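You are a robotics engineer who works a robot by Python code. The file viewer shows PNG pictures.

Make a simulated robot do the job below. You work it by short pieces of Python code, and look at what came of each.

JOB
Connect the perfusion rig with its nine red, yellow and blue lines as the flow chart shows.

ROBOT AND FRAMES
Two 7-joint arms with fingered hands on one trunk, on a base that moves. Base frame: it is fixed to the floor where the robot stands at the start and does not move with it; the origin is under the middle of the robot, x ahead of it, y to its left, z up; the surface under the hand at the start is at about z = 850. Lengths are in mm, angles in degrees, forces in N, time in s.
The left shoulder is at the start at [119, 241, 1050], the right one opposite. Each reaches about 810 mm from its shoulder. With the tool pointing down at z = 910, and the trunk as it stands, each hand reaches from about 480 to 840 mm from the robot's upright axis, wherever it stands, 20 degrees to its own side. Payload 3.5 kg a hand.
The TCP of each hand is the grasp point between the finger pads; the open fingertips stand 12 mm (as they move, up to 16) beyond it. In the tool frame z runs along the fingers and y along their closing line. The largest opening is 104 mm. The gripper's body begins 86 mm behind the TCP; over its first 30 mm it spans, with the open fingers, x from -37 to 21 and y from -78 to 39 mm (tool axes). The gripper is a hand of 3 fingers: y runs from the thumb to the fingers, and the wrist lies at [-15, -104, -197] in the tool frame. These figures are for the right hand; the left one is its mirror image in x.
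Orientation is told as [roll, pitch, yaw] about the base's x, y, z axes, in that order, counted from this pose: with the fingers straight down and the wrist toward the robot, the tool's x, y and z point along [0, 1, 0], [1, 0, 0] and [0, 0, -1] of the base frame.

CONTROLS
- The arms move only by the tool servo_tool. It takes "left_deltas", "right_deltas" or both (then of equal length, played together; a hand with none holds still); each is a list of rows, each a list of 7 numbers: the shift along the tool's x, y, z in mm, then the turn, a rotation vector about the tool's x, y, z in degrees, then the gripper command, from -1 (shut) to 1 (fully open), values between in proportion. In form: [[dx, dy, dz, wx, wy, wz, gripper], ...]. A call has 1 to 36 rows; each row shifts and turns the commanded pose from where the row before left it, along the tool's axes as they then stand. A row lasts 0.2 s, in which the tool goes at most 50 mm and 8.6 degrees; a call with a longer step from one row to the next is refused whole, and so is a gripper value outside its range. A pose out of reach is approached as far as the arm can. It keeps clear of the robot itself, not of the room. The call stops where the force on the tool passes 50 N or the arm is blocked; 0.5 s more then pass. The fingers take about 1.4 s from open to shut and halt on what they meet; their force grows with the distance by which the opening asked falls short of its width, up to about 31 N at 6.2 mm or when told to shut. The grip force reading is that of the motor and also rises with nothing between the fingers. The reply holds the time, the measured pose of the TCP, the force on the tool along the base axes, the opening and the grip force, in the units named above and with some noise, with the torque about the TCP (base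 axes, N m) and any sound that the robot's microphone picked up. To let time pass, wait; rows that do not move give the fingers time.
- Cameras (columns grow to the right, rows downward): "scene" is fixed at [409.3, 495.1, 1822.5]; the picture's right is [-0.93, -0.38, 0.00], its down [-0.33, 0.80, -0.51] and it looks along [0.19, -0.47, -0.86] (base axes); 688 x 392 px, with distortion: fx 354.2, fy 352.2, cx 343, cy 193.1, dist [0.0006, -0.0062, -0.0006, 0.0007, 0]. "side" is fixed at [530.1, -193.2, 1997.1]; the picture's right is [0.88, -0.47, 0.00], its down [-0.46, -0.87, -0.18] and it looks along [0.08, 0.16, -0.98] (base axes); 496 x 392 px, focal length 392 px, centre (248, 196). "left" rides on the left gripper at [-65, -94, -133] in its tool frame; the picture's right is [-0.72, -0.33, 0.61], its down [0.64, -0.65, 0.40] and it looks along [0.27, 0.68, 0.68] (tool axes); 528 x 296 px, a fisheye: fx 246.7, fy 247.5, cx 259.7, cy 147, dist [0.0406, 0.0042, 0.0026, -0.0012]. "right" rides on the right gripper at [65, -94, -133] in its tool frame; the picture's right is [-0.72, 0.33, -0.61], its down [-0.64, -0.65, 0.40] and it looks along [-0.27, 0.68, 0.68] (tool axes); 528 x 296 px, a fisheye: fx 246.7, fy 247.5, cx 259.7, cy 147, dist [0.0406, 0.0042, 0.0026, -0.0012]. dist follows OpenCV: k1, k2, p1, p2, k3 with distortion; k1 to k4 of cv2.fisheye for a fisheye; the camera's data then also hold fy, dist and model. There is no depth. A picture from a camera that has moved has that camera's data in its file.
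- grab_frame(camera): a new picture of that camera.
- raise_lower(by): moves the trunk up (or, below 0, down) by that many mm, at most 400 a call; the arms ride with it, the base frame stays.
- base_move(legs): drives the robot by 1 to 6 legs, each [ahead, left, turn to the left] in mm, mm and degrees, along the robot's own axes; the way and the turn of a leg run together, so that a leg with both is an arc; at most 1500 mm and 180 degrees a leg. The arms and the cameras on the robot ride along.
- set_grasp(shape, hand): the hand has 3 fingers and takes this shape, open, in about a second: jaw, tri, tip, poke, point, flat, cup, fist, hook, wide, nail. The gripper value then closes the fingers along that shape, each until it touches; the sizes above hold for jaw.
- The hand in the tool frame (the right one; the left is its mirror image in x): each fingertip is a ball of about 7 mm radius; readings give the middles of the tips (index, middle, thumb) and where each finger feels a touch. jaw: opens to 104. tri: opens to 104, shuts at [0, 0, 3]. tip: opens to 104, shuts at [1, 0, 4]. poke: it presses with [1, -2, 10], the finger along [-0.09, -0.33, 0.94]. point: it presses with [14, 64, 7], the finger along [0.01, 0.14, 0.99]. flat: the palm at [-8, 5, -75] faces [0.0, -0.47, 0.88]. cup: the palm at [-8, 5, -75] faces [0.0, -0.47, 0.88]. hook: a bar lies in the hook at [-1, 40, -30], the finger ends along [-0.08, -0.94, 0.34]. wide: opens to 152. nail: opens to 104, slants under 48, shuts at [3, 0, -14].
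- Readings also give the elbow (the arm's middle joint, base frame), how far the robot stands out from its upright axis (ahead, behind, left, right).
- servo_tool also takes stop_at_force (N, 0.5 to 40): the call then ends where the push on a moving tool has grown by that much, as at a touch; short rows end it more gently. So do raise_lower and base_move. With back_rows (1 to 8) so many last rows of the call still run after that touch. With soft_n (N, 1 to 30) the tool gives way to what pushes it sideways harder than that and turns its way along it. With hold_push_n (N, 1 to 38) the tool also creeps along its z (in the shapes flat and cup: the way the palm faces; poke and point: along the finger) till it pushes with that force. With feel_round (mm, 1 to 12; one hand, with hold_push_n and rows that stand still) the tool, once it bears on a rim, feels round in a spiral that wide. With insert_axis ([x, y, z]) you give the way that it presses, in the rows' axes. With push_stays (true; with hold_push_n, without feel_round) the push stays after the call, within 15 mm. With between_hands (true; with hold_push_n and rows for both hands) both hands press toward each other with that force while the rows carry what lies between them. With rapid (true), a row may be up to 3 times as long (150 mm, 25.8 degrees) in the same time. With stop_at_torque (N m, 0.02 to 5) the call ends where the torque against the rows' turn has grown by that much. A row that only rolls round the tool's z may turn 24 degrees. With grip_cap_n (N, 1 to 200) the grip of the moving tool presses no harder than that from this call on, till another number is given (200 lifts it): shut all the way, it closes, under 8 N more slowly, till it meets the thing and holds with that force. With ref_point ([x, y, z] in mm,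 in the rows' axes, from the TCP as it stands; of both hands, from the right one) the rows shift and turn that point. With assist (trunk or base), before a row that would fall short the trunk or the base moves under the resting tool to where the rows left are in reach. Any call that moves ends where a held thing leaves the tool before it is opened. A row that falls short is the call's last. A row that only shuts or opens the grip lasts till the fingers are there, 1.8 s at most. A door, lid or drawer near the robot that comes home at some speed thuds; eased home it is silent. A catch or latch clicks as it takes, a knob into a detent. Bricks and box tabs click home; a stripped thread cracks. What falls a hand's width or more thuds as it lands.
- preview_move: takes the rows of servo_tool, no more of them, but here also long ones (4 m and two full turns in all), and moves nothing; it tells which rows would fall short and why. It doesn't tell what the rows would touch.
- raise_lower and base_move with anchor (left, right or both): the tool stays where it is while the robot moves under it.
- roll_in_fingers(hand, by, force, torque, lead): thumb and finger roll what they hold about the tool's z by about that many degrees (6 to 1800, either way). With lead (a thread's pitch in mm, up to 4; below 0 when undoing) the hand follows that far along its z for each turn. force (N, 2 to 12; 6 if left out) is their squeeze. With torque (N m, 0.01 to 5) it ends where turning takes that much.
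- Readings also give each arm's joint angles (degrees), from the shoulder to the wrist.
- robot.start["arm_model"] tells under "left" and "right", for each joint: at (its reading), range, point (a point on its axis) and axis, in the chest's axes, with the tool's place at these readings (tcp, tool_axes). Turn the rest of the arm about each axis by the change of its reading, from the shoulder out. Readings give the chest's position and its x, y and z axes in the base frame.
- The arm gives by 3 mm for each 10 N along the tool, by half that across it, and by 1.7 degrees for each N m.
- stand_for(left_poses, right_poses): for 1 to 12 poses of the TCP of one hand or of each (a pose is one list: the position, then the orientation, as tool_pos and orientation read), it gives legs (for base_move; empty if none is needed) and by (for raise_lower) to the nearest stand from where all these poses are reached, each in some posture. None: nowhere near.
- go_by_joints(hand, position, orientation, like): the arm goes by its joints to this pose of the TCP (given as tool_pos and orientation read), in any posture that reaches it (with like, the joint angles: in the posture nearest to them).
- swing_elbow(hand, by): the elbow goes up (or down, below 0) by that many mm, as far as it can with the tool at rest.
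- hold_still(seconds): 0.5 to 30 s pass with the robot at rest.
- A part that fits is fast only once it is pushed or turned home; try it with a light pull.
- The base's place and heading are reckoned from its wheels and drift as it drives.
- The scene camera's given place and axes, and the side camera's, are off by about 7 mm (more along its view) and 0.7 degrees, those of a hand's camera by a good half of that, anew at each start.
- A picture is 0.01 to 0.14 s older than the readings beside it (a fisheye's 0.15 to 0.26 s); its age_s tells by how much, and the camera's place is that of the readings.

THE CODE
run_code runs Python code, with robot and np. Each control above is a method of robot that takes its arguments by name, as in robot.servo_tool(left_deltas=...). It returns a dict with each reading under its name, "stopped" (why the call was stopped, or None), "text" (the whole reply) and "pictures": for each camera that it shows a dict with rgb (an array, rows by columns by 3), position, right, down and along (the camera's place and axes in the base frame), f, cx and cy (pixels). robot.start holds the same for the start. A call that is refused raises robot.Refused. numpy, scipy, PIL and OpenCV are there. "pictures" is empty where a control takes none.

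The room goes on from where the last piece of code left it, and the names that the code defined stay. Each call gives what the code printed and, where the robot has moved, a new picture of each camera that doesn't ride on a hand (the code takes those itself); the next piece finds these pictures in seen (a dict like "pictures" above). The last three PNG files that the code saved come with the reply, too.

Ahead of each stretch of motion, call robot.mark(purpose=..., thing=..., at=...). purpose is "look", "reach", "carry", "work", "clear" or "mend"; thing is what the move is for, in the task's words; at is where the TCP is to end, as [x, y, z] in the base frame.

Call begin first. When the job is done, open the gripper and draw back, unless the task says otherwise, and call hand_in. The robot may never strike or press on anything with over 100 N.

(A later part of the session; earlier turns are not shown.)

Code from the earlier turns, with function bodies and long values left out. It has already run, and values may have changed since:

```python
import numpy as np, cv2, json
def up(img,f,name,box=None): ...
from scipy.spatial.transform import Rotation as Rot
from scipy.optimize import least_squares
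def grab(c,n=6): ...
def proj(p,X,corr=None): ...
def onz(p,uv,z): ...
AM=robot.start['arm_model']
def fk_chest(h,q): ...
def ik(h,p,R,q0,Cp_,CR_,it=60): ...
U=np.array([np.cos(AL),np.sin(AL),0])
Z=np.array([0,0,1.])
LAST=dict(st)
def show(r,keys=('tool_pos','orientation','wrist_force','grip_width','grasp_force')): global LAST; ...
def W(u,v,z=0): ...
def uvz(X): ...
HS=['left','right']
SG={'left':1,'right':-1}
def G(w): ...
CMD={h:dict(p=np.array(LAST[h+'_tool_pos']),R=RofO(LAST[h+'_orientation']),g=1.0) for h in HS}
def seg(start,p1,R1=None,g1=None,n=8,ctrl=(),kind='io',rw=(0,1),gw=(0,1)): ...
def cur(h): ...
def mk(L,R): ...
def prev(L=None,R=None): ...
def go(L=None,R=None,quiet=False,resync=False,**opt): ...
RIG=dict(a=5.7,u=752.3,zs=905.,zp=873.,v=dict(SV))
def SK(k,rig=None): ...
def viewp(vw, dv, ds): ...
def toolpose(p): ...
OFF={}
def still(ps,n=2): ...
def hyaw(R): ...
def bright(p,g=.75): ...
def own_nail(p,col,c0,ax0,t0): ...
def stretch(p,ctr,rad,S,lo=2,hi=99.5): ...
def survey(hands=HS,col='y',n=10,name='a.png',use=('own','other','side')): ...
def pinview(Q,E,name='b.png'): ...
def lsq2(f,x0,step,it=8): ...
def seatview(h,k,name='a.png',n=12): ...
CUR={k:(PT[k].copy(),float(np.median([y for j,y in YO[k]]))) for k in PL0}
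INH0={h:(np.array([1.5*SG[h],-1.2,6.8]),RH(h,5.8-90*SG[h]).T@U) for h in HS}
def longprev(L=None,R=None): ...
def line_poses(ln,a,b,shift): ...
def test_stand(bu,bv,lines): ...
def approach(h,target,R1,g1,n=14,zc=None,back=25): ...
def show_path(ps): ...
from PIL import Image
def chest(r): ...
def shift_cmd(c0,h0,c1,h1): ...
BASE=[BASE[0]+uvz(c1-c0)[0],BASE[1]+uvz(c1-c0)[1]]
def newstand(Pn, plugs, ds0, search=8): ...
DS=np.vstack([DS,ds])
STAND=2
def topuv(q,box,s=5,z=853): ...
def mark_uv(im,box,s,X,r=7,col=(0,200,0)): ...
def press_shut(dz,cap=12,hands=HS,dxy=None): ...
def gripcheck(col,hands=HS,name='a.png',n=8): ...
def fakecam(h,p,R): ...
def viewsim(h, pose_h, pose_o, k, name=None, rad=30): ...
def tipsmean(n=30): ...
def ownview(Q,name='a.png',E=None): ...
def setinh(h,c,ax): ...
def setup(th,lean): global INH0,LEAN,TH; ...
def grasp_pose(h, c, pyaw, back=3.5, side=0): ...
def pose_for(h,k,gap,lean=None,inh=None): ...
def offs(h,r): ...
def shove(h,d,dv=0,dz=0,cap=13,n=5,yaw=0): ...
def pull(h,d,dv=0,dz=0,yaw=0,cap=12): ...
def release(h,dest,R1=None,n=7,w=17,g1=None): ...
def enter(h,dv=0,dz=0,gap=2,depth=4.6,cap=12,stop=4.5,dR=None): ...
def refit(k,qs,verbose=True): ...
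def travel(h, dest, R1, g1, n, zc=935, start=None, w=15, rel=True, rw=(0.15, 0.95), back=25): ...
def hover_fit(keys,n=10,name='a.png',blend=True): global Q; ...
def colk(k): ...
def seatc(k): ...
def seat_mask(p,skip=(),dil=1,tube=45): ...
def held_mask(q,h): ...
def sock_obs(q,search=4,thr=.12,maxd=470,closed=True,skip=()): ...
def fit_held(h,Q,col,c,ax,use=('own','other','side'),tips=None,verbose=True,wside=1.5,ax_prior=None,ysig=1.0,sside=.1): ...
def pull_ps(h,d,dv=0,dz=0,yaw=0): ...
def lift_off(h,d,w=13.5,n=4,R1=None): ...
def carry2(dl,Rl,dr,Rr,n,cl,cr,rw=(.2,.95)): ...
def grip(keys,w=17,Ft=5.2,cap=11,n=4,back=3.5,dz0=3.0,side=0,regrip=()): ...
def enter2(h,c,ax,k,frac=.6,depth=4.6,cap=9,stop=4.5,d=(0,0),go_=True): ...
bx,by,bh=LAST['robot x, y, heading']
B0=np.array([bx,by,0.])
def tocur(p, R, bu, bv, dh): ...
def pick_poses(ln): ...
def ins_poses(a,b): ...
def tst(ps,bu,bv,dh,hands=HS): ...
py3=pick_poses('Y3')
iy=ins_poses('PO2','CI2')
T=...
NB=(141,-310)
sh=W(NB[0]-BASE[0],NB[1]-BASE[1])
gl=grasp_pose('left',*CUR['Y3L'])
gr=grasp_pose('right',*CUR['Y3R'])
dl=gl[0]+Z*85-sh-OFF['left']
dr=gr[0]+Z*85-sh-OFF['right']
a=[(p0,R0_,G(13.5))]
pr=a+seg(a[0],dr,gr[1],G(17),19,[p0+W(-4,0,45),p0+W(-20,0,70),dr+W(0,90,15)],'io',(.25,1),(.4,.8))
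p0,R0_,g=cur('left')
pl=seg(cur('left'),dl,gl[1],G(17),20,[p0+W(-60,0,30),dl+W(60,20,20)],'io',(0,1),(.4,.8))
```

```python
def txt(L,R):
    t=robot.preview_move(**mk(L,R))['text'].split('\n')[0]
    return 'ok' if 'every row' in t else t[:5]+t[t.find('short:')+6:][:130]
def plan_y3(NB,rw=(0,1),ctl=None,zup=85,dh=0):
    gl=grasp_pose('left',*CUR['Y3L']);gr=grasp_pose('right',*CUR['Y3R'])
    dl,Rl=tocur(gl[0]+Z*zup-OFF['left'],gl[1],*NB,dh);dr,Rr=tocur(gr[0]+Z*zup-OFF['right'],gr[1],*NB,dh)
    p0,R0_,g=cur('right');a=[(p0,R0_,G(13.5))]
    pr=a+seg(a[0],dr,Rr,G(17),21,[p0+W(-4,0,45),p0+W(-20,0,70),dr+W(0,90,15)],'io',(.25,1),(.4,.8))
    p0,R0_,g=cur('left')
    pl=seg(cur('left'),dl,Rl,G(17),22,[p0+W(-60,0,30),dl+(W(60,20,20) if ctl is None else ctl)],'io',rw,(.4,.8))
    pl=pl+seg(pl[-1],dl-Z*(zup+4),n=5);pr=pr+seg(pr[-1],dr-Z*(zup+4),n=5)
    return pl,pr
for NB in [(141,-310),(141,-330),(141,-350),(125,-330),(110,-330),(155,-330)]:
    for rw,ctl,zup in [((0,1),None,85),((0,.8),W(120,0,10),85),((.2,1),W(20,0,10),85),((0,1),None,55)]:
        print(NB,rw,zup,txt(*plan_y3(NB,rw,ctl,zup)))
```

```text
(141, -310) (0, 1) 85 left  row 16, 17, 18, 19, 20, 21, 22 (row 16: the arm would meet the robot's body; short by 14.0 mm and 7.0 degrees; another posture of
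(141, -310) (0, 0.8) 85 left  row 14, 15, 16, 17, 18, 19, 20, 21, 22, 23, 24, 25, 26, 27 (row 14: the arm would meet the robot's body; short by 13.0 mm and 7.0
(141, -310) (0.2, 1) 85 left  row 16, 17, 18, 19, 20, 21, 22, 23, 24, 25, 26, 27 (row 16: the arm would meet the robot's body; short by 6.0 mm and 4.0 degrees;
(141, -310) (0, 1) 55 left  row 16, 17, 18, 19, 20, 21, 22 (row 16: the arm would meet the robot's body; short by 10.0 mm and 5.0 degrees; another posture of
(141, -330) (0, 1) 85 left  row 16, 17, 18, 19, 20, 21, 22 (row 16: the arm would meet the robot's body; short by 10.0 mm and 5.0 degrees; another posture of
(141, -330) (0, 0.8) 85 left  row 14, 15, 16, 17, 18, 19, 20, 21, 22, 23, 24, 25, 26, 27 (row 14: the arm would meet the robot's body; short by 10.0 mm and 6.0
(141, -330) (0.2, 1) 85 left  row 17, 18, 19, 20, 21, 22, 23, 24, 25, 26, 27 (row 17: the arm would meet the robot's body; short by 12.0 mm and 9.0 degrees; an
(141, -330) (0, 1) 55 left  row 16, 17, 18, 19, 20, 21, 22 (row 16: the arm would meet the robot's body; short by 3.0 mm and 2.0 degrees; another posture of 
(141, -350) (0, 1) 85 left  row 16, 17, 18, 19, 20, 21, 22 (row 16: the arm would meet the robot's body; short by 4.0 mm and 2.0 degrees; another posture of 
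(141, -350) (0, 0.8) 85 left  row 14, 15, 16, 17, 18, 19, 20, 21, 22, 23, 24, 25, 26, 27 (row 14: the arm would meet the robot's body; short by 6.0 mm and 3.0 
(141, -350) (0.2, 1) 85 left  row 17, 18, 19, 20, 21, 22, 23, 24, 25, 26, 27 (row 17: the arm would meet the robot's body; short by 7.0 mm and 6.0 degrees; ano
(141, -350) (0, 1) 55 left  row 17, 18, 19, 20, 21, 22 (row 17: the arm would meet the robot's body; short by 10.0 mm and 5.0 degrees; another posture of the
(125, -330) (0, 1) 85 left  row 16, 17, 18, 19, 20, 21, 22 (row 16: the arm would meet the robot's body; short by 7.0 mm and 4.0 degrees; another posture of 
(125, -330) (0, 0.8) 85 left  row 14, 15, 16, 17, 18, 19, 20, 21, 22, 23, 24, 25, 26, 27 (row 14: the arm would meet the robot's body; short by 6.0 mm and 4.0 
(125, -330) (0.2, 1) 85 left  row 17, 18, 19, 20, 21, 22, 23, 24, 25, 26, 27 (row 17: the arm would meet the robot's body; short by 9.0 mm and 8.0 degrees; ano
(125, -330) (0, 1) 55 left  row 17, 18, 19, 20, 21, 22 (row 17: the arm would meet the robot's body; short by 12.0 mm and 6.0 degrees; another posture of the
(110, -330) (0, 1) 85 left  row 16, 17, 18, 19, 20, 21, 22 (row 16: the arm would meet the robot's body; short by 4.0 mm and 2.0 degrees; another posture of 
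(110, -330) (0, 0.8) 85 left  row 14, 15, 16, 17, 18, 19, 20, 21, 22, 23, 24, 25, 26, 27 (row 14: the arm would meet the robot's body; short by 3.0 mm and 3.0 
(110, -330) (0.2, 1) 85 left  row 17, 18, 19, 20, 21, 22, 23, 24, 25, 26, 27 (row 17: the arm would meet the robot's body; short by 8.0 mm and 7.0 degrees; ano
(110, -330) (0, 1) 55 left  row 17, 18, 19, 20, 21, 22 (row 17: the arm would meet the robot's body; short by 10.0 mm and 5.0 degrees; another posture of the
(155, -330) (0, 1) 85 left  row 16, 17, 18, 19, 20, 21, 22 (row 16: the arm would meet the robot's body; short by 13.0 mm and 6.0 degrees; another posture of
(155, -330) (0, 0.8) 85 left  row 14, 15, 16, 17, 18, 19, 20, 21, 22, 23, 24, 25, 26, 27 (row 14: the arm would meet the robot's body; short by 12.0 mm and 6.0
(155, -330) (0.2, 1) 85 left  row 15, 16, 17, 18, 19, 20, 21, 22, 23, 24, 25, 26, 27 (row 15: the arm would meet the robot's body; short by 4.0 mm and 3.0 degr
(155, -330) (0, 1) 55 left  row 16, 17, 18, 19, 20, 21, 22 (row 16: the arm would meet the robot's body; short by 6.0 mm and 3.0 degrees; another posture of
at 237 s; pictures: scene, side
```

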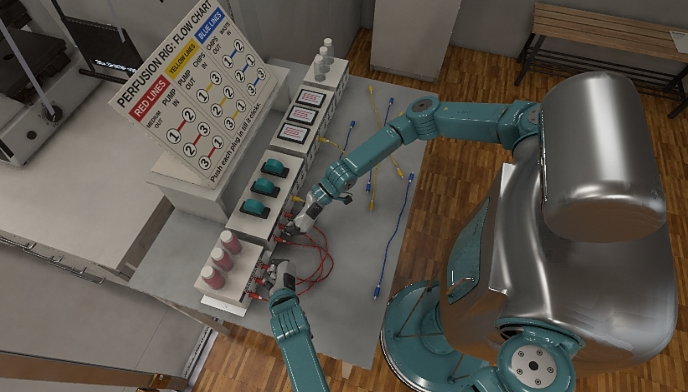

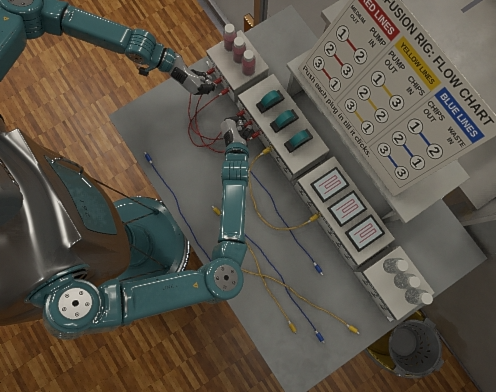

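```python
rg=np.array(AM['left']['range'])
def ik_fix(h,p,R,q0,Cp_,CR_,j,val,it=40):
    q=np.array(q0,float);q[j]=val;pc=CR_.T@(np.array(p)-Cp_);Rc=CR_.T@R;idx=[i for i in range(7) if i!=j]
    for i in range(it):
        x,Rx,pts,axs=fk_chest(h,q);e=np.r_[pc-x,200*Rot.from_matrix(Rc@Rx.T).as_rotvec()]
        J=np.vstack([np.cross(axs,x-pts).T,200*axs.T])[:,idx];dq=J.T@np.linalg.solve(J@J.T+25*np.eye(6),e);dq*=min(1,.3/(np.abs(dq).max()+1e-9));q[idx]+=np.degrees(dq)
        if np.linalg.norm(e)<.3:break
    x,Rx,pts,axs=fk_chest(h,q);return q,np.linalg.norm(np.r_[pc-x,200*Rot.from_matrix(Rc@Rx.T).as_rotvec()]),Cp_+pts@CR_.T
Cp_=np.array(LAST['chest position']);CR_=np.array(LAST['chest axes']).T
def family(h,p,R,q0):
    q=np.array(q0,float)
    for v in range(-20,100,10):
        q1,e,pts=ik_fix(h,p,R,q,Cp_,CR_,1,v,80)
        if e<2:
            q=q1;print('  ',q.round().astype(int),'marg',np.min(np.minimum(q-rg[:,0],rg[:,1]-q)).round(),'elbow rel',(uvz(pts[3])-[BASE[0],BASE[1],0]).round(),'wrist',(uvz(pts[5])-[BASE[0],BASE[1],0]).round())
for NB,dh in [((141,-310),0),((141,-420),15),((141,-480),25)]:
    p,R=tocur(*grasp_pose('left',*CUR['Y3L']),*NB,dh);print(NB,dh,(uvz(p)-[BASE[0],BASE[1],0]).round(),hyaw(R).round())
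    q,e,mg,pts=ik('left',p,R,[40,0,-60,100,30,-60,30],Cp_,CR_);print(q.round(),e.round(1),mg.round())
    family('left',p,R,q)
```

```text
(141, -310) 0 [329.  93. 861.] 44.0
[  10.  -23.  -36.   79.  -77. -115.   41.] 21.9 0.0
   [  15  -20  -43   79  -67 -124   44] marg -9.0 elbow rel [122. 120. 982.] wrist [ 317.  -80. 1002.]
   [  28  -10  -61   79  -37 -138   58] marg -23.0 elbow rel [181. 165. 987.] wrist [ 317.  -80. 1002.]
(141, -420) 15 [371. 111. 861.] 29.0
[  10.  -20.  -38.   86.  -74. -106.   31.] 0.0 3.0
   [  10  -20  -38   86  -74 -106   31] marg 3.0 elbow rel [ 97. 122. 976.] wrist [ 314.  -53. 1002.]
   [  20  -10  -51   86  -56 -119   38] marg -4.0 elbow rel [144. 168. 971.] wrist [ 314.  -53. 1002.]
   [  39    0  -76   86  -17 -134   62] marg -19.0 elbow rel [ 229.  214. 1005.] wrist [ 314.  -53. 1002.]
(141, -480) 25 [410.  99. 861.] 19.0
[  15.  -17.  -41.   84.  -66. -101.   28.] 0.0 6.0
   [ 12 -20 -37  84 -72 -97  26] marg 3.0 elbow rel [108. 123. 978.] wrist [ 325.  -52. 1002.]
   [  22  -10  -51   84  -54 -110   33] marg 5.0 elbow rel [154. 168. 975.] wrist [ 325.  -52. 1002.]
   [  42    0  -77   84  -18 -125   55] marg -10.0 elbow rel [ 239.  214. 1012.] wrist [ 325.  -52. 1002.]
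at 237 s; pictures: none, as the robot has not moved
```

```python
def best_post(h,p,R,up=0,seeds=([20,-10,-50,85,-55,-105,33],[70,20,-100,80,30,-110,90],[100,40,-120,80,60,-100,120])):
    out=[]
    for s in seeds:
        q=np.array(s,float)
        for dv in (0,10,20,30,-10):
            q1,e,pts=ik_fix(h,p,R,q,Cp_+Z*up,CR_,1,s[1]+dv,40)
            if e<2: out.append((np.min(np.minimum(q1-rg[:,0],rg[:,1]-q1)).round(),q1.round().astype(int).tolist(),(uvz(pts[3])-[BASE[0],BASE[1],0]).round().tolist()))
    return sorted(out,reverse=True)[:1]
for up_ in (0,80,140):
  for NB,dh in [((141,-310),0),((141,-360),0),((141,-420),0),((141,-480),0),((141,-540),0),((141,-480),15),((141,-560),25)]:
    p,R=tocur(*grasp_pose('left',*CUR['Y3L']),*NB,dh);print(up_,NB,dh,best_post('left',p,R,up_))
```

```text
0 (141, -310) 0 [(np.float64(-9.0), [15, -20, -43, 79, -67, -124, 44], [122.0, 120.0, 982.0])]
0 (141, -360) 0 [(np.float64(1.0), [7, -20, -33, 90, -77, -114, 35], [85.0, 124.0, 974.0])]
0 (141, -420) 0 [(np.float64(3.0), [0, -20, -23, 99, -81, -103, 28], [56.0, 128.0, 970.0])]
0 (141, -480) 0 [(np.float64(11.0), [1, -10, -21, 107, -73, -104, 24], [56.0, 179.0, 955.0])]
0 (141, -540) 0 [(np.float64(13.0), [-2, -10, -10, 112, -70, -94, 19], [43.0, 185.0, 954.0])]
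0 (141, -480) 15 [(np.float64(9.0), [12, -10, -37, 93, -66, -106, 28], [109.0, 173.0, 961.0])]
0 (141, -560) 25 [(np.float64(13.0), [15, -10, -33, 90, -62, -95, 22], [128.0, 174.0, 965.0])]
80 (141, -310) 0 [(np.float64(-1.0), [17, -20, -42, 61, -57, -116, 61], [131.0, 121.0, 1064.0])]
80 (141, -360) 0 [(np.float64(3.0), [8, -20, -29, 73, -72, -106, 51], [90.0, 126.0, 1053.0])]
80 (141, -420) 0 [(np.float64(9.0), [6, -10, -30, 84, -66, -106, 46], [80.0, 175.0, 1036.0])]
80 (141, -480) 0 [(np.float64(13.0), [0, -10, -18, 91, -70, -95, 39], [54.0, 181.0, 1034.0])]
80 (141, -540) 0 [(np.float64(19.0), [0, 0, -17, 96, -61, -96, 37], [51.0, 233.0, 1028.0])]
80 (141, -480) 15 [(np.float64(13.0), [12, -10, -36, 77, -63, -98, 42], [109.0, 173.0, 1041.0])]
80 (141, -560) 25 [(np.float64(17.0), [24, 0, -51, 73, -43, -98, 45], [169.0, 220.0, 1051.0])]
140 (141, -310) 0 [(np.float64(3.0), [28, -20, -58, 37, -31, -109, 81], [175.0, 116.0, 1143.0])]
140 (141, -360) 0 [(np.float64(4.0), [21, -10, -53, 54, -38, -111, 73], [152.0, 167.0, 1114.0])]
140 (141, -420) 0 [(np.float64(13.0), [9, -10, -30, 67, -61, -100, 58], [98.0, 175.0, 1099.0])]
140 (141, -480) 0 [(np.float64(15.0), [7, 0, -31, 76, -54, -100, 56], [89.0, 227.0, 1090.0])]
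140 (141, -540) 0 [(np.float64(23.0), [2, 0, -18, 81, -59, -90, 49], [64.0, 233.0, 1088.0])]
140 (141, -480) 15 [(np.float64(13.0), [16, -10, -38, 60, -58, -93, 55], [130.0, 172.0, 1106.0])]
140 (141, -560) 25 [(np.float64(22.0), [33, 0, -67, 55, -27, -93, 62], [203.0, 215.0, 1128.0])]
at 237 s; pictures: none, as the robot has not moved
```

```python
rng=np.random.default_rng(0)
p,R=tocur(*grasp_pose('left',*CUR['Y3L']),141,-310,0)
sol=[]
for i in range(60):
    q,e,mg,pts=ik('left',p,R,rng.uniform(rg[:,0],rg[:,1]),Cp_,CR_,70)
    if e<3: sol.append((round(mg),q.round().astype(int).tolist(),(uvz(pts[3])-[BASE[0],BASE[1],0]).round().tolist()))
for s in sorted(sol,reverse=True)[:30]: print(s)
q={h:[(*tocur(p,R,141,-310,0),0) for p,R in py3[h]] for h in HS}
print(robot.preview_move(**mk(q['left'],q['right']))['text'])
```

```text
(4, [84, -16, -130, 79, -96, 111, -56], [329.0, 140.0, 1176.0])
(4, [84, -16, -130, 79, -96, 111, -56], [329.0, 140.0, 1176.0])
(4, [84, -16, -130, 79, -96, 111, -56], [329.0, 140.0, 1176.0])
(4, [84, -16, -130, 79, -96, 111, -56], [329.0, 140.0, 1176.0])
(4, [84, -16, -130, 79, -96, 111, -56], [329.0, 140.0, 1176.0])
(4, [84, -16, -130, 79, -96, 111, -56], [329.0, 140.0, 1176.0])
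(4, [84, -16, -130, 79, -96, 111, -56], [329.0, 140.0, 1176.0])
(2, [82, -14, -128, 79, 82, -113, 124], [329.0, 145.0, 1169.0])
(2, [82, -14, -128, 79, 82, -113, 124], [329.0, 145.0, 1169.0])
(2, [82, -14, -128, 79, 82, -113, 124], [329.0, 145.0, 1169.0])
(2, [82, -14, -128, 79, 82, -113, 124], [329.0, 145.0, 1169.0])
(2, [82, -14, -128, 79, 82, -113, 124], [329.0, 145.0, 1169.0])
every row is in reach
left fingertips at the last pose, as now bent (base frame): [[453.0, 253.0, 917.0], [458.0, 217.0, 959.0], [432.0, 233.0, 916.0]]
right fingertips at the last pose, as now bent (base frame): [[675.0, -69.0, 918.0], [644.0, -43.0, 968.0], [658.0, -81.0, 920.0]]
at 237 s; pictures: scene, side
```

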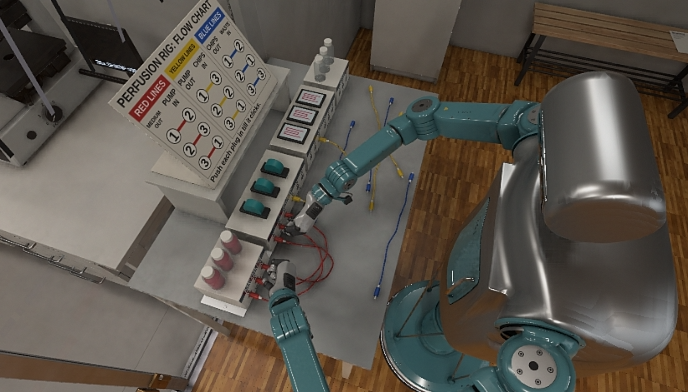

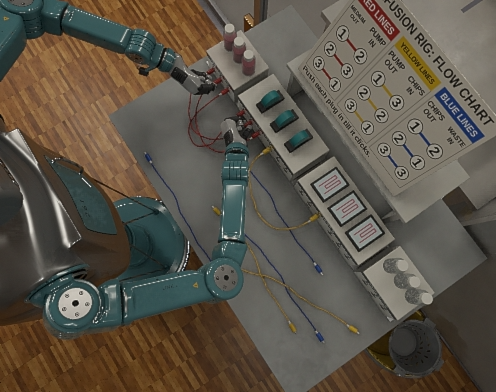

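```python
for NB,dh in [((141,-480),20),((141,-520),20),((141,-520),25),((141,-560),25),((130,-560),28),((141,-600),28)]:
    pl,pr=plan_y3(NB,(0,1),None,85,dh)
    print(NB,dh,txt(pl,pr),(uvz(pl[-1][0])-[*BASE,0]).round(),hyaw(pl[-1][1]).round(),(uvz(pr[-1][0])-[*BASE,0]).round(),hyaw(pr[-1][1]).round())
    print('    ',best_post('left',pl[-1][0],pl[-1][1],0,seeds=([20,-10,-50,85,-55,-105,33],[75,0,-110,80,70,-105,115])))
Pz=grab('scene',6);up(bright(Pz)['rgb'],2,'a.png');up(bright(grab('side',6))['rgb'],2,'b.png')
```

```text
(141, -480) 20 left  row 21, 22 (row 21: the arm would meet the robot's body; short by 6.0 mm and 3.0 degrees; another posture of the arm reaches the  [397. 138. 858.] 24.0 [ 459. -243.  857.] 8.0
     [(np.float64(9.0), [90, -10, -138, 89, 69, -101, 113], [345.0, 170.0, 1204.0])]
(141, -520) 20 ok [411. 175. 858.] 24.0 [ 473. -206.  857.] 8.0
     [(np.float64(13.0), [12, -10, -34, 93, -65, -99, 24], [111.0, 174.0, 961.0])]
(141, -520) 25 ok [424. 139. 858.] 19.0 [ 453. -246.  857.] 3.0
     [(np.float64(13.0), [16, -10, -40, 88, -61, -101, 26], [131.0, 171.0, 967.0])]
(141, -560) 25 ok [441. 175. 858.] 19.0 [ 470. -210.  857.] 3.0
     [(np.float64(13.0), [14, -10, -32, 90, -63, -94, 21], [124.0, 175.0, 964.0])]
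(130, -560) 28 ok [460. 147. 858.] 16.0 [ 468. -239.  857.] -0.0
     [(np.float64(13.0), [20, -10, -37, 84, -59, -95, 24], [149.0, 173.0, 972.0])]
(141, -600) 28 ok [469. 187. 858.] 16.0 [ 477. -199.  857.] -0.0
     [(np.float64(16.0), [23, 0, -41, 89, -48, -99, 26], [166.0, 223.0, 970.0])]
at 237 s; pictures: scene, side, a.png, b.png
```

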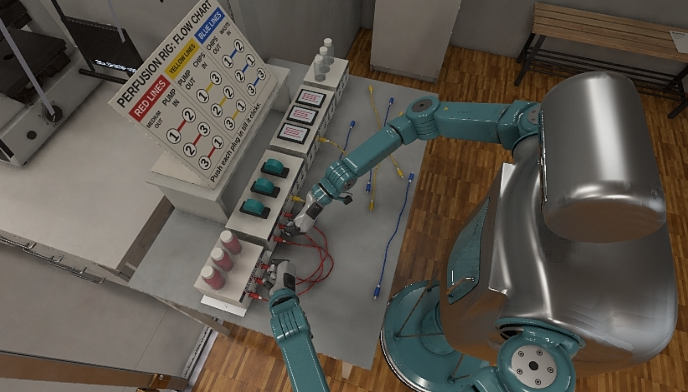

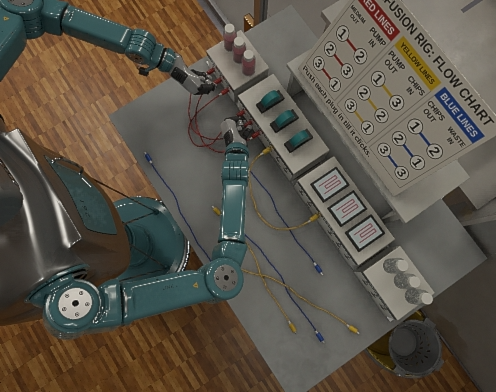

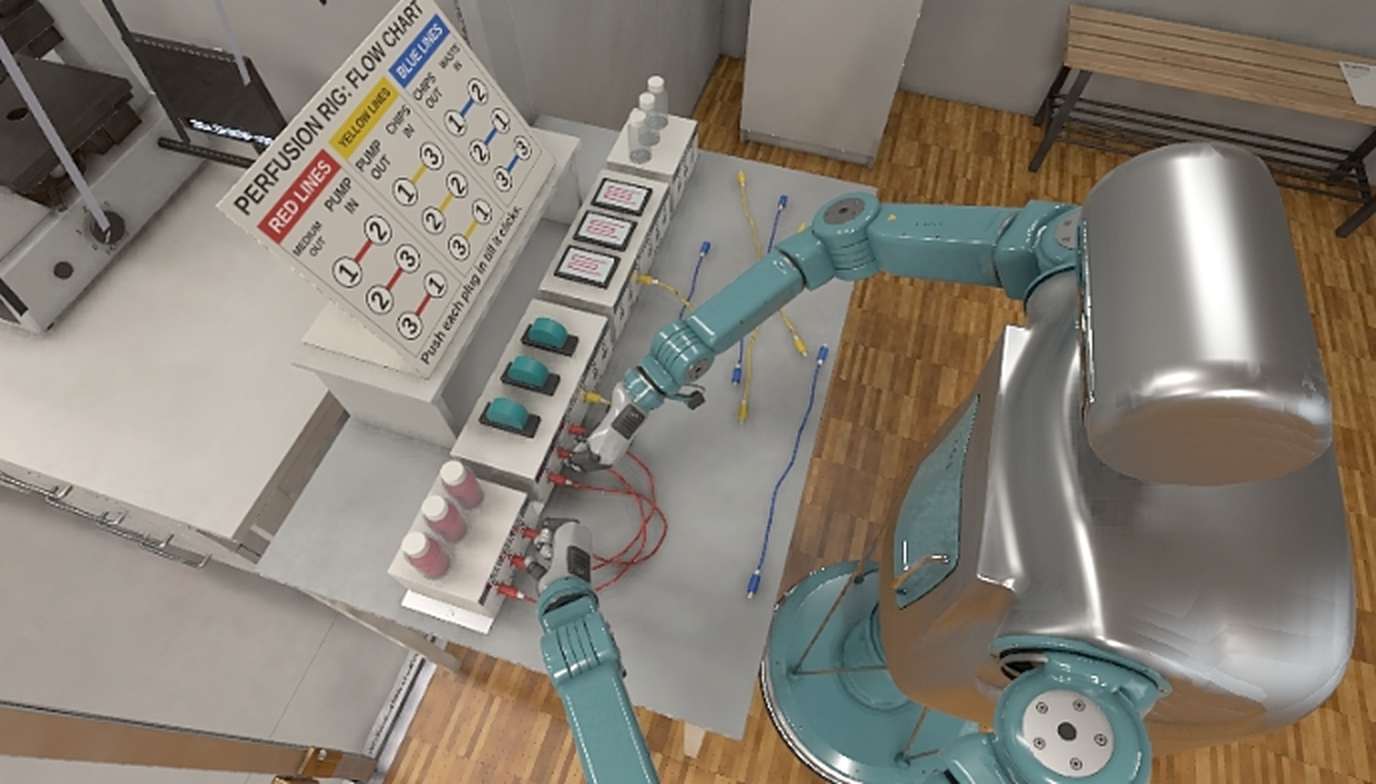

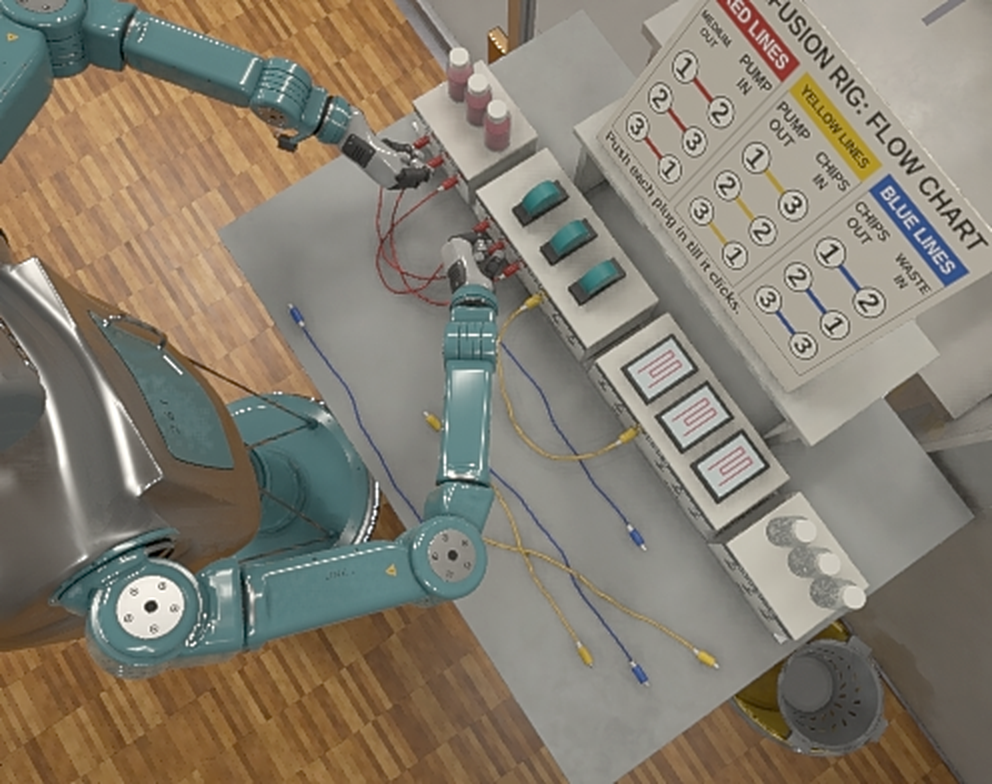

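```python
for px in [(518,85),(435,82),(372,70),(670,115)]: print(uvz(onz(Pz,np.array(px,float),0)).round())
NB,dh=(138,-555),25
gl=grasp_pose('left',*CUR['Y3L']);gr=grasp_pose('right',*CUR['Y3R'])
dl,Rl=tocur(gl[0]+Z*80-OFF['left'],gl[1],*NB,dh);dr,Rr=tocur(gr[0]+Z*80-OFF['right'],gr[1],*NB,dh)
p0,R0_,g=cur('right');a=[(p0,R0_,G(13.5))]
pr=a+seg(a[0],dr,Rr,G(17),18,[p0+W(-4,0,50),p0+W(-20,0,70),dr+W(30,70,15)],'io',(.22,1),(.4,.8))
p0,R0_,g=cur('left')
pl=seg(cur('left'),dl,Rl,G(17),19,[p0+W(-50,0,25),dl+W(40,0,15)],'io',(0,1),(.4,.8))
show_path(pl);show_path(pr);r=prev(pl,pr)
if 'every row' in r['text']:
    robot.mark(purpose='clear',thing='red line plug in PUMP IN 2',at=[float(x) for x in dr])
    r=go(pl,pr)
```

```text
[ -181. -1821.     0.]
[  403. -1666.     0.]
[  875. -1648.     0.]
[-1212. -1847.     0.]
[[710, 255, 936, -81], [705, 255, 939, -77], [699, 256, 942, -73], [691, 256, 944, -68], [684, 257, 947, -62], [675, 258, 949, -56], [666, 259, 951, -50], [657, 261, 952, -43], [648, 263, 953, -36], [639, 264, 953, -29], [630, 266, 953, -22], [622, 267, 953, -16], [613, 269, 951, -9], [606, 270, 950, -3], [599, 271, 948, 2], [593, 271, 947, 7], [588, 272, 945, 12], [583, 272, 944, 16], [580, 272, 942, 19]]
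[[731, 100, 895, 100], [731, 100, 901, 100], [730, 99, 909, 100], [728, 99, 916, 100], [726, 97, 924, 100], [722, 94, 932, 98], [717, 88, 939, 91], [710, 79, 944, 82], [702, 67, 949, 73], [692, 51, 952, 65], [681, 31, 954, 56], [669, 10, 954, 47], [657, -13, 953, 39], [645, -36, 952, 31], [635, -57, 949, 24], [626, -76, 947, 17], [618, -92, 945, 11], [613, -104, 942, 7], [609, -113, 941, 3]]
left_deltas 19 max step 9.4 6.9
right_deltas 19 max step 25.9 8.8
every row is in reach
left fingertips at the last pose, as now bent (base frame): [[561.0, 336.0, 939.0], [550.0, 300.0, 980.0], [533.0, 327.0, 938.0]]
right fingertips at the last pose, as now bent (base frame): [[627.0, -52.0, 938.0], [610.0, -15.0, 988.0], [606.0, -56.0, 940.0]]
Traceback (most recent call last):
  File "code177", line 12, in <module>
    r=go(pl,pr)
  File "code14", line 45, in go
    r=robot.servo_tool(**mk(L,R),**opt)
Refused: row 9 steps farther than a row can; nothing moved
at 237 s; pictures: scene, side
```

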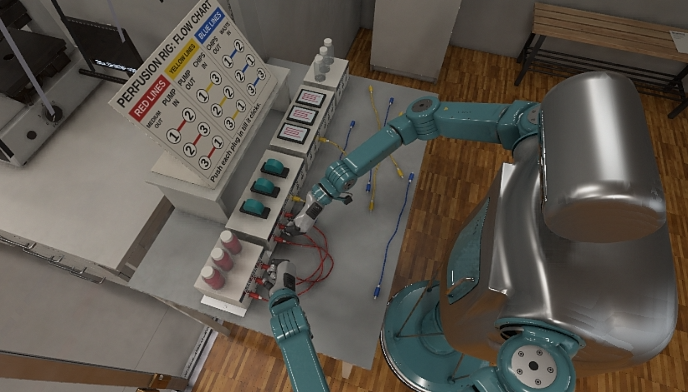

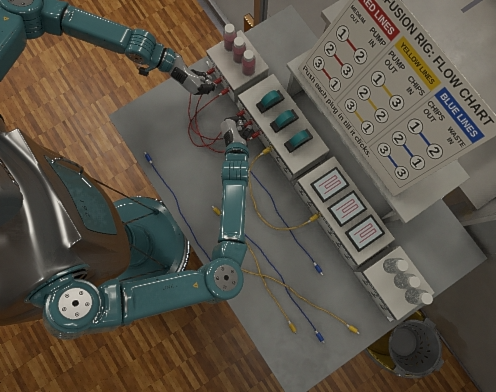

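```python
p0,R0_,g=cur('right');a=[(p0,R0_,G(13.5))]
pr=a+seg(a[0],dr,Rr,G(17),19,[p0+W(-4,0,50),p0+W(-20,0,70),dr+W(30,70,15)],'io',(.22,1),(.4,.8))
p0,R0_,g=cur('left')
pl=seg(cur('left'),dl,Rl,G(17),20,[p0+W(-50,0,25),dl+W(40,0,15)],'io',(0,1),(.4,.8))
r=prev(pl,pr)
if 'every row' in r['text']:
    robot.mark(purpose='clear',thing='red line plug in PUMP IN 2',at=[float(x) for x in dr])
    r=go(pl,pr);rb=r;print(r['left_joint angles'],r['right_joint angles'],r['stands out'])
Ps={c:grab(c,10) for c in ['side','scene']}
box=(560,780,-20,340)
Image.fromarray(np.vstack([topuv(Ps[c],box,3,891.6) for c in ['side','scene']])).save('a.png')
```

```text
left_deltas 20 max step 8.9 6.6
right_deltas 20 max step 24.5 8.4
every row is in reach
left fingertips at the last pose, as now bent (base frame): [[561.0, 336.0, 939.0], [550.0, 300.0, 981.0], [533.0, 327.0, 938.0]]
right fingertips at the last pose, as now bent (base frame): [[627.0, -52.0, 938.0], [610.0, -15.0, 988.0], [606.0, -56.0, 940.0]]
t 241.7 stopped: None
  left [[548.3, 329.0, 941.0], [45.0, -4.2, 18.5], [0.5, -0.4, -0.1], 16.1, 0.1]
  right [[617.9, -49.5, 941.4], [-44.9, -4.7, 2.8], [0.4, 0.3, -0.1], 14.7, 0.2]
  extra {"left joints allow a turn about the tool's z of": [50.0, -20.0], "right joints allow a turn about the tool's z of": [20.0, -190.0]}
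[26.7, -1.9, -44.1, 101.9, -51.2, -115.0, 15.7] [28.8, 11.4, -44.2, 108.9, -36.7, -108.3, 14.7] [512.0, 240.0, 303.0, 346.0]
at 242 s; pictures: scene, side, a.png
```

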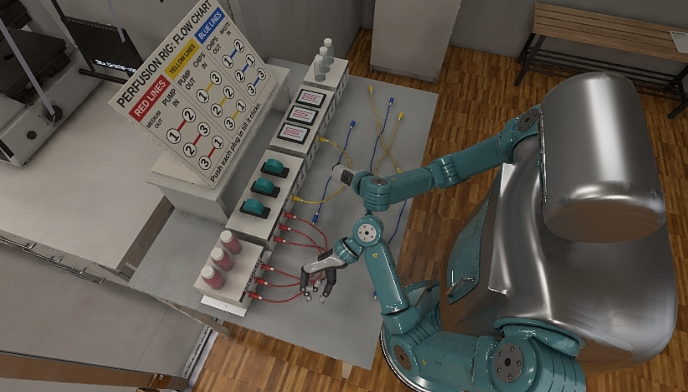

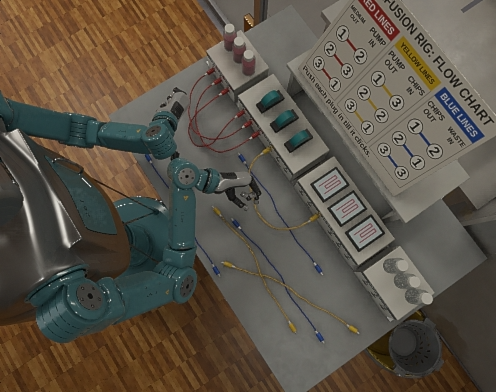

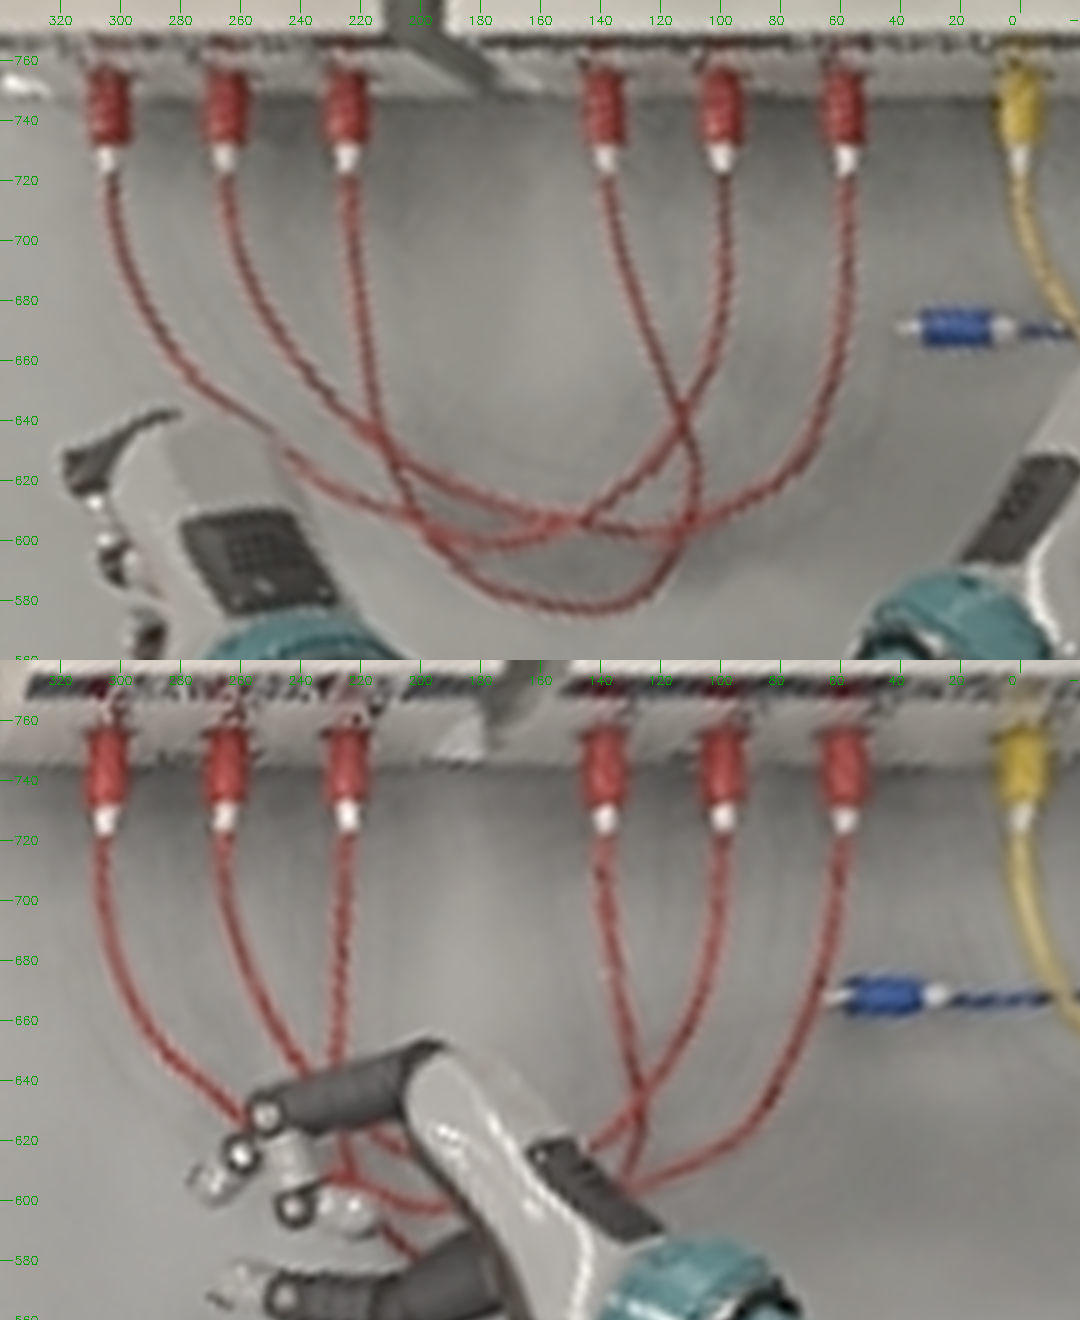

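```python
for k in ['Y3L','Y3R','Y2L','Y2R','B2L','B2R','B1L','B1R','B3R']:
    f=refit(k,[(Ps['side'],None),(Ps['scene'],None)])
def arc_leg(dW,dh,head):
    c=Rot.from_euler('z',-head-dh/2,degrees=True).as_matrix()@dW;t=np.radians(dh)/2
    c=c/(np.sin(t)/t if abs(t)>1e-6 else 1);return [float(c[0]),float(c[1]),float(dh)]
def basepose(r): x,y,hd=r['robot x, y, heading'];return np.array([x,y,0.]),hd
def drive(NB,dh):
    global BASE,HEAD
    r0=robot.grab_frame(camera='side');r0=dict(LAST,**{k:v for k,v in r0.items() if k not in('pictures','text')})
    c0,h0=chest(r0);leg=arc_leg(W(NB[0]-BASE[0],NB[1]-BASE[1]),dh,h0);print('leg',np.round(leg,1))
    r=robot.base_move(legs=[leg]);show(r);c1,h1=chest(r);shift_cmd(c0,h0,c1,h1)
    off0=Rot.from_euler('z',-h0,degrees=True).as_matrix()@(c0-W(*BASE));b=uvz(c1-Rot.from_euler('z',h1,degrees=True).as_matrix()@off0);BASE=[b[0],b[1]]
    for h in HS: OFF[h]=Rot.from_euler('z',h1-h0,degrees=True).as_matrix()@OFF[h]
    print('base',np.round(BASE,1),round(h1,2),r.get('robot x, y, heading'),{h:(np.array(r[h+'_tool_pos'])-CMD[h]['p']).round(1) for h in HS})
    return r
print(robot.grab_frame(camera='side').keys())
robot.mark(purpose='reach',thing='slanted yellow line',at=[float(x) for x in gl[0]+Z*80])
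r=drive(NB,dh)
```

```text
Y3L side [ 466.6 -212.2  856.6] 132.4 1.02
Y3L scene [ 464.3 -214.8  856.6] 151.4 1.97
Y3R side [ 659.6 -556.9  856.6] -62.5 1.13
Y3R scene [ 660.  -557.5  856.6] -62.8 0.96
Y2L side [524.9 -64.3 856.6] 104.6 0.78
Y2L scene [527.4 -63.2 856.6] 116.6 0.97
Y2R side [ 521.  -458.9  856.6] -85.7 1.04
Y2R scene [ 520.9 -459.   856.6] -87.3 1.14
B2L side [ 551.1 -126.5  856.6] 102.7 0.74
B2L scene [ 546.3 -124.8  856.6] 131.7 0.48
B2R side [ 570.2 -521.8  856.6] -84.5 0.93
B2R scene [ 569.9 -521.3  856.6] -86.1 0.73
B1L side [676.   29.1 856.6] 95.1 0.66
B1L scene [675.6  29.9 856.6] 97.0 1.32
B1R side [ 675.8 -367.2  856.6] -82.9 0.83
B1R scene [ 676.  -367.2  856.6] -85.2 0.71
B3R side [ 428.5 -207.1  856.6] -84.4 0.71
B3R scene [ 424.7 -200.5  856.6] -113.3 0.34
dict_keys(['stopped', 'text', 'taken', 'pictures'])
leg [-143.1 -646.9   25. ]
t 245.6 stopped: None
  left [[483.8, -163.5, 941.4], [44.9, -4.2, 43.6], [-0.1, -0.8, -0.4], 16.1, 0.1]
  right [[707.2, -478.2, 940.3], [-44.7, -4.5, 28.0], [-0.5, -0.7, 0.0], 14.7, 0.2]
base [ 137.3 -552.2] 30.84 [194.3, -531.9, 30.7] {'left': array([-1.2, -0.2, -1. ]), 'right': array([-0.2,  0.9, -0.3])}
at 246 s; pictures: scene, side
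```

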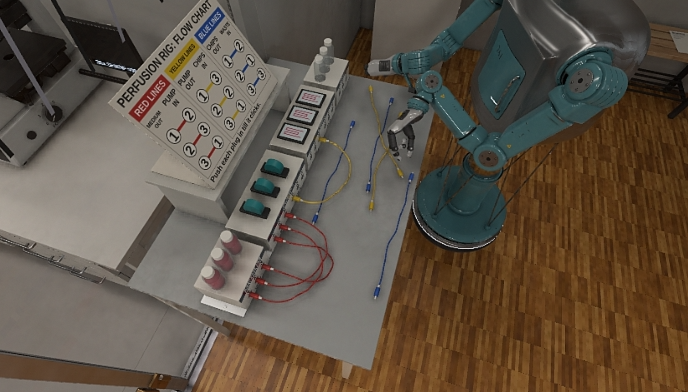

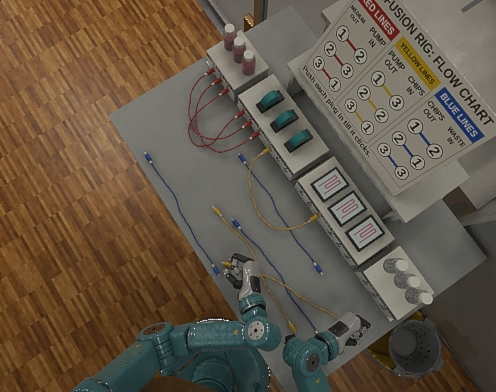

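```python
for k in ['Y3L','Y3R','Y2L','Y2R','B2L','B2R','B1L','B1R','B3R']:
    f=refit(k,[(Ps['side'],None)],verbose=False)[0];CUR[k]=(f[0],f[1])
Pn={h:grab(h,10) for h in HS}
ims=[]
for h in HS:
    q=viewp(dict(p=Pn[h]),np.zeros(6),DS[STAND]);im=cv2.resize(bright(q)['rgb'],None,fx=2.5,fy=2.5,interpolation=cv2.INTER_CUBIC)
    for k in ['Y3L','Y3R','Y2L','Y2R','B2L','B2R','B1L','B1R','B3R','B3L']:
        u=proj(q,CUR[k][0]);cv2.circle(im,tuple(((u+.5)*2.5).astype(int).tolist()),4,(0,255,0),1)
    for k in RIG['v']:
        u=proj(q,SK(k));cv2.circle(im,tuple(((u+.5)*2.5).astype(int).tolist()),4,(0,255,255),1)
    ims.append(im)
Image.fromarray(np.vstack(ims)).save('a.png')
```

```text
at 246 s; pictures: a.png
```

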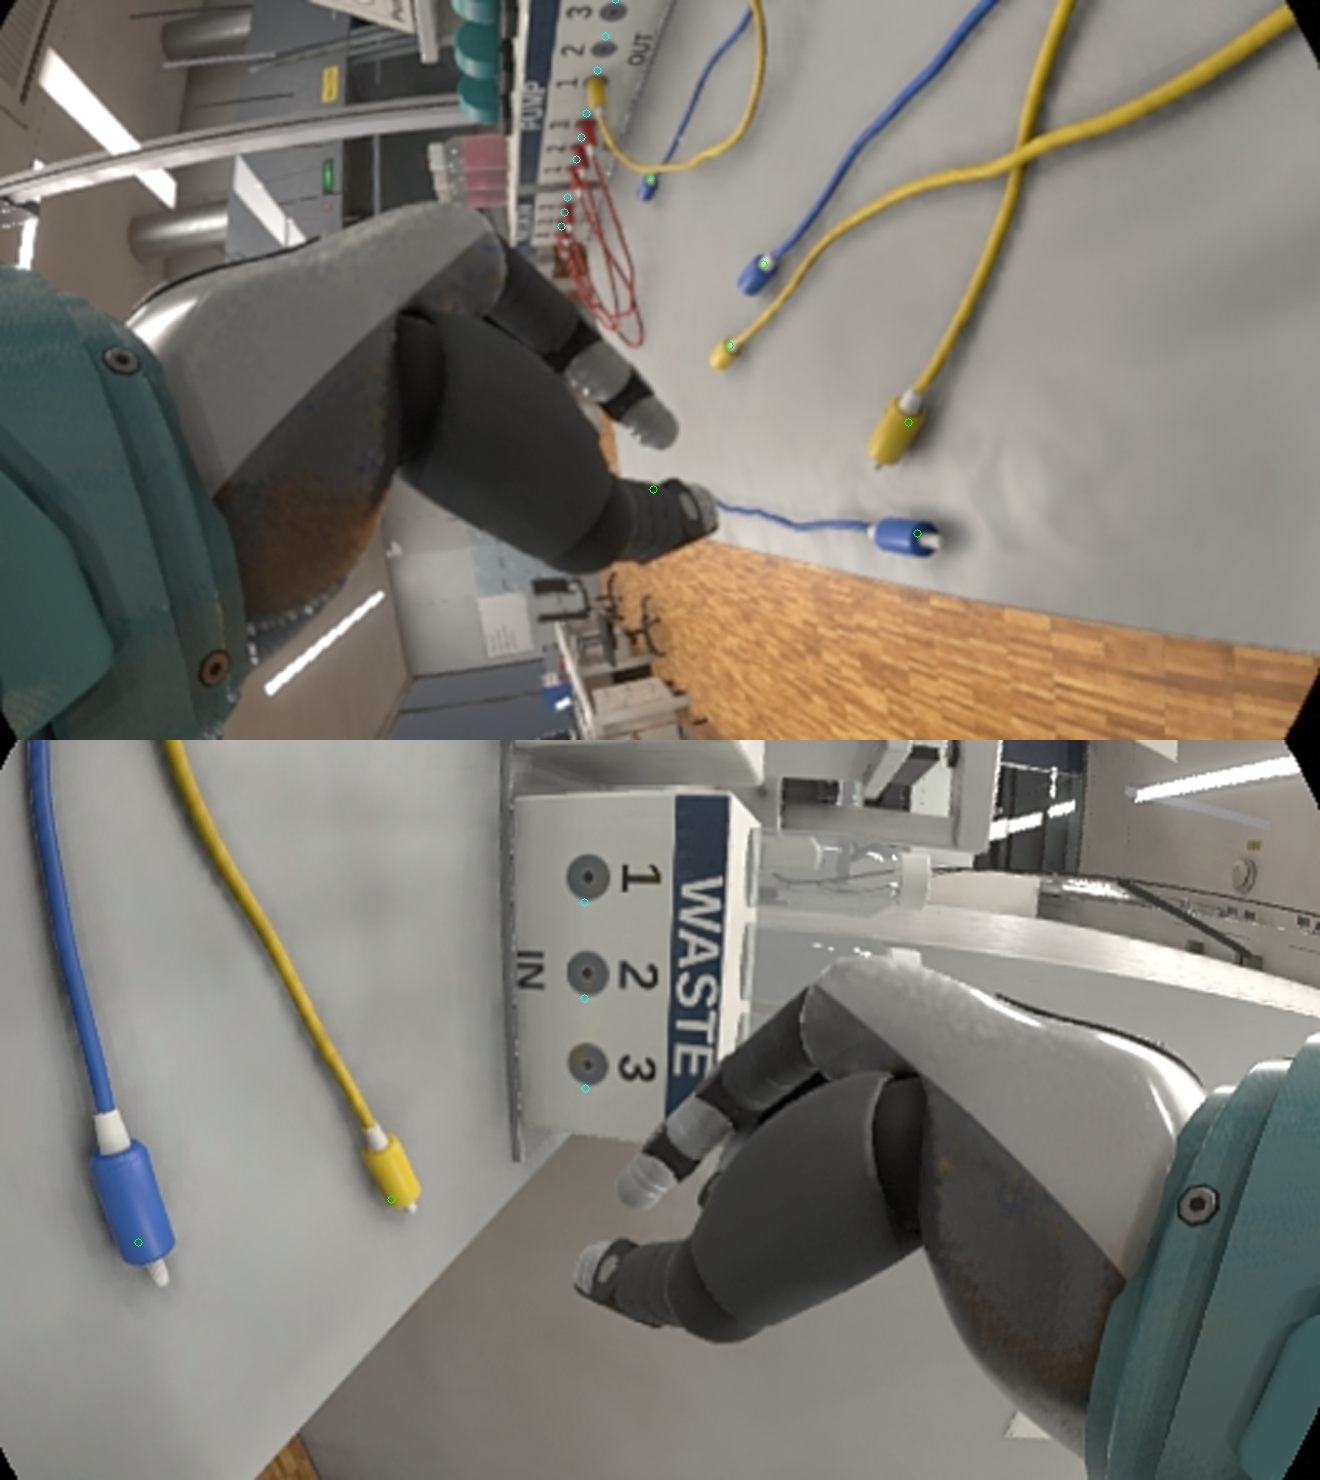

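```python
man={'left':[(SK('PO2'),(603,49)),(SK('PO3'),(613,12)),(CUR['Y3L'][0],(896,432)),(CUR['B3R'][0],(903,537)),(CUR['B2L'][0],(757,274))],
     'right':[(SK('W1'),(588,137)),(SK('W2'),(588,233)),(SK('W3'),(588,324)),(CUR['Y3R'][0],(390,433)),(CUR['B2R'][0],(133,462))]}
f=lambda ds:np.concatenate([proj(viewp(dict(p=Pn[h]),np.zeros(6),ds),X)-(np.array(u)/2.5-.5) for h in HS for X,u in man[h]])
s=least_squares(f,DS[STAND]);print(s.x.round(2),s.fun.round(1))
ds,Q=newstand(Pn,{'left':['Y3L','B3R','B2L'],'right':['Y3R','B2R']},s.x,search=4)
DS=np.vstack([DS,ds]);STAND+=1
for h in HS: OFF[h]=toolpose(Q[h])[0]-CMD[h]['p'];print(h,OFF[h].round(1))
for h,k in (('left','Y3L'),('right','Y3R')): refit(k,[(Q[h],None)]);print(uvz(CUR[k][0]),CUR[k][1])
```

```text
[ 7.08 -0.37 -0.77] [ 0.3  0.2  0.1 -0.  -0.1 -1.2  0.9 -0.2  0.2  0.3 -0.8 -0.3 -0.8 -0.2
 -0.6 -0.1  0.5 -0.5 -0.5  0.4]
left dv [-0.66 -1.27  0.33  0.   -0.    0.01] {'PO2': [-0.01, 0.07, 0.12], 'PO3': [0.01, -0.07, 0.12]}
left Y3L [-1.6 -0.3  0. ] -1.5 1.11
left B3R [-1.2  1.1  0. ] -0.4 1.23
left B2L [-0.7  0.7  0. ] -0.9 0.7
right dv [-0.42  0.4  -0.67 -0.04  0.    0.02] {'W1': [-0.06, -0.01, 0.15], 'W2': [-0.01, 0.02, 0.16], 'W3': [0.08, -0.01, 0.15]}
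right Y3R [-0.8  1.   0. ] -1.0 1.7
right B2R [-0.5  0.9  0. ] 0.1 1.27
ds [ 6.38 -2.42 -0.59] dv [ 0.59 -0.17  0.01  0.   -0.02 -0.01 -0.63  0.09 -0.53 -0.03  0.05  0.04] rms 0.45
left [ 5.  -7.3 -1.6]
right [ 0.4 -8.2  0. ]
Y3L left [ 466.3 -212.8  856.6] 131.1 1.1
[ 466.63159267 -212.17552369  856.63213938] 132.4039328188336
Y3R right [ 659.3 -556.4  856.6] -63.3 1.7
[ 659.63105569 -556.94940897  856.63213938] -62.507887648774776
at 246 s; pictures: none, as the robot has not moved
```

```python
K={'left':'Y3L','right':'Y3R'}
CUR['Y3L']=(CUR['Y3L'][0],131.8);CUR['Y3R']=(CUR['Y3R'][0],-62.9)
ps={}
for h,k in K.items():
    gp,gR=grasp_pose(h,*CUR[k]);t=gp+Z*16-OFF[h];ps[h]=still(seg(cur(h),t,gR,None,6,[t+Z*25]),2)
r=prev(ps['left'],ps['right'])
if 'every row' in r['text']:
    robot.mark(purpose='reach',thing='plugs of the slanted yellow line',at=[float(x) for x in ps['left'][-1][0]])
    r=go(ps['left'],ps['right']);print(r['left_joint angles'],r['right_joint angles'])
    hover_fit(K)
```

```text
left_deltas 8 max step 14.0 0.4
right_deltas 8 max step 14.0 0.1
every row is in reach
left fingertips at the last pose, as now bent (base frame): [[493.0, -148.0, 876.0], [497.0, -186.0, 917.0], [470.0, -169.0, 875.0]]
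right fingertips at the last pose, as now bent (base frame): [[724.0, -467.0, 875.0], [691.0, -452.0, 916.0], [697.0, -482.0, 874.0]]
t 247.3 stopped: None
  left [[482.3, -160.3, 877.4], [45.2, -4.3, 41.9], [-0.3, 0.0, -0.8], 16.1, 0.1]
  right [[711.0, -473.3, 876.8], [-45.0, -4.5, 27.3], [0.2, -0.1, 0.5], 14.7, 0.0]
  extra {'left_mean force': [0.15, -0.24, 0.02], 'right_mean force': [-0.09, -0.01, -0.29], "left joints allow a turn about the tool's z of": [160.0, -20.0], "right joints allow a turn about the tool's z of": [70.0, -160.0]}
[21.9, -0.5, -44.5, 94.6, -50.0, -106.1, 24.4] [25.1, 10.5, -45.2, 98.5, -38.4, -99.6, 23.4]
left dv [-0.35  0.22 -0.43 -0.03  0.02  0.03] {'PO2': [0.01, 0.0, 0.12], 'PO3': [-0.0, 0.01, 0.12]}
right dv [ 0.22 -0.16 -0.37 -0.    0.01 -0.  ] {'W1': [-0.03, 0.06, 0.19], 'W2': [0.02, -0.05, 0.18]}
left Y3L moved [-0.5 -1.   0. ] yaw 130.0 was 131.8 e 1.17 off [ 3.8 -9.  -1.4]
right Y3R moved [-1.3  1.5  0. ] yaw -62.2 was -62.9 e 1.77 off [ 0.1 -8.7 -0.4]
at 247 s; pictures: scene, side, a.png
```

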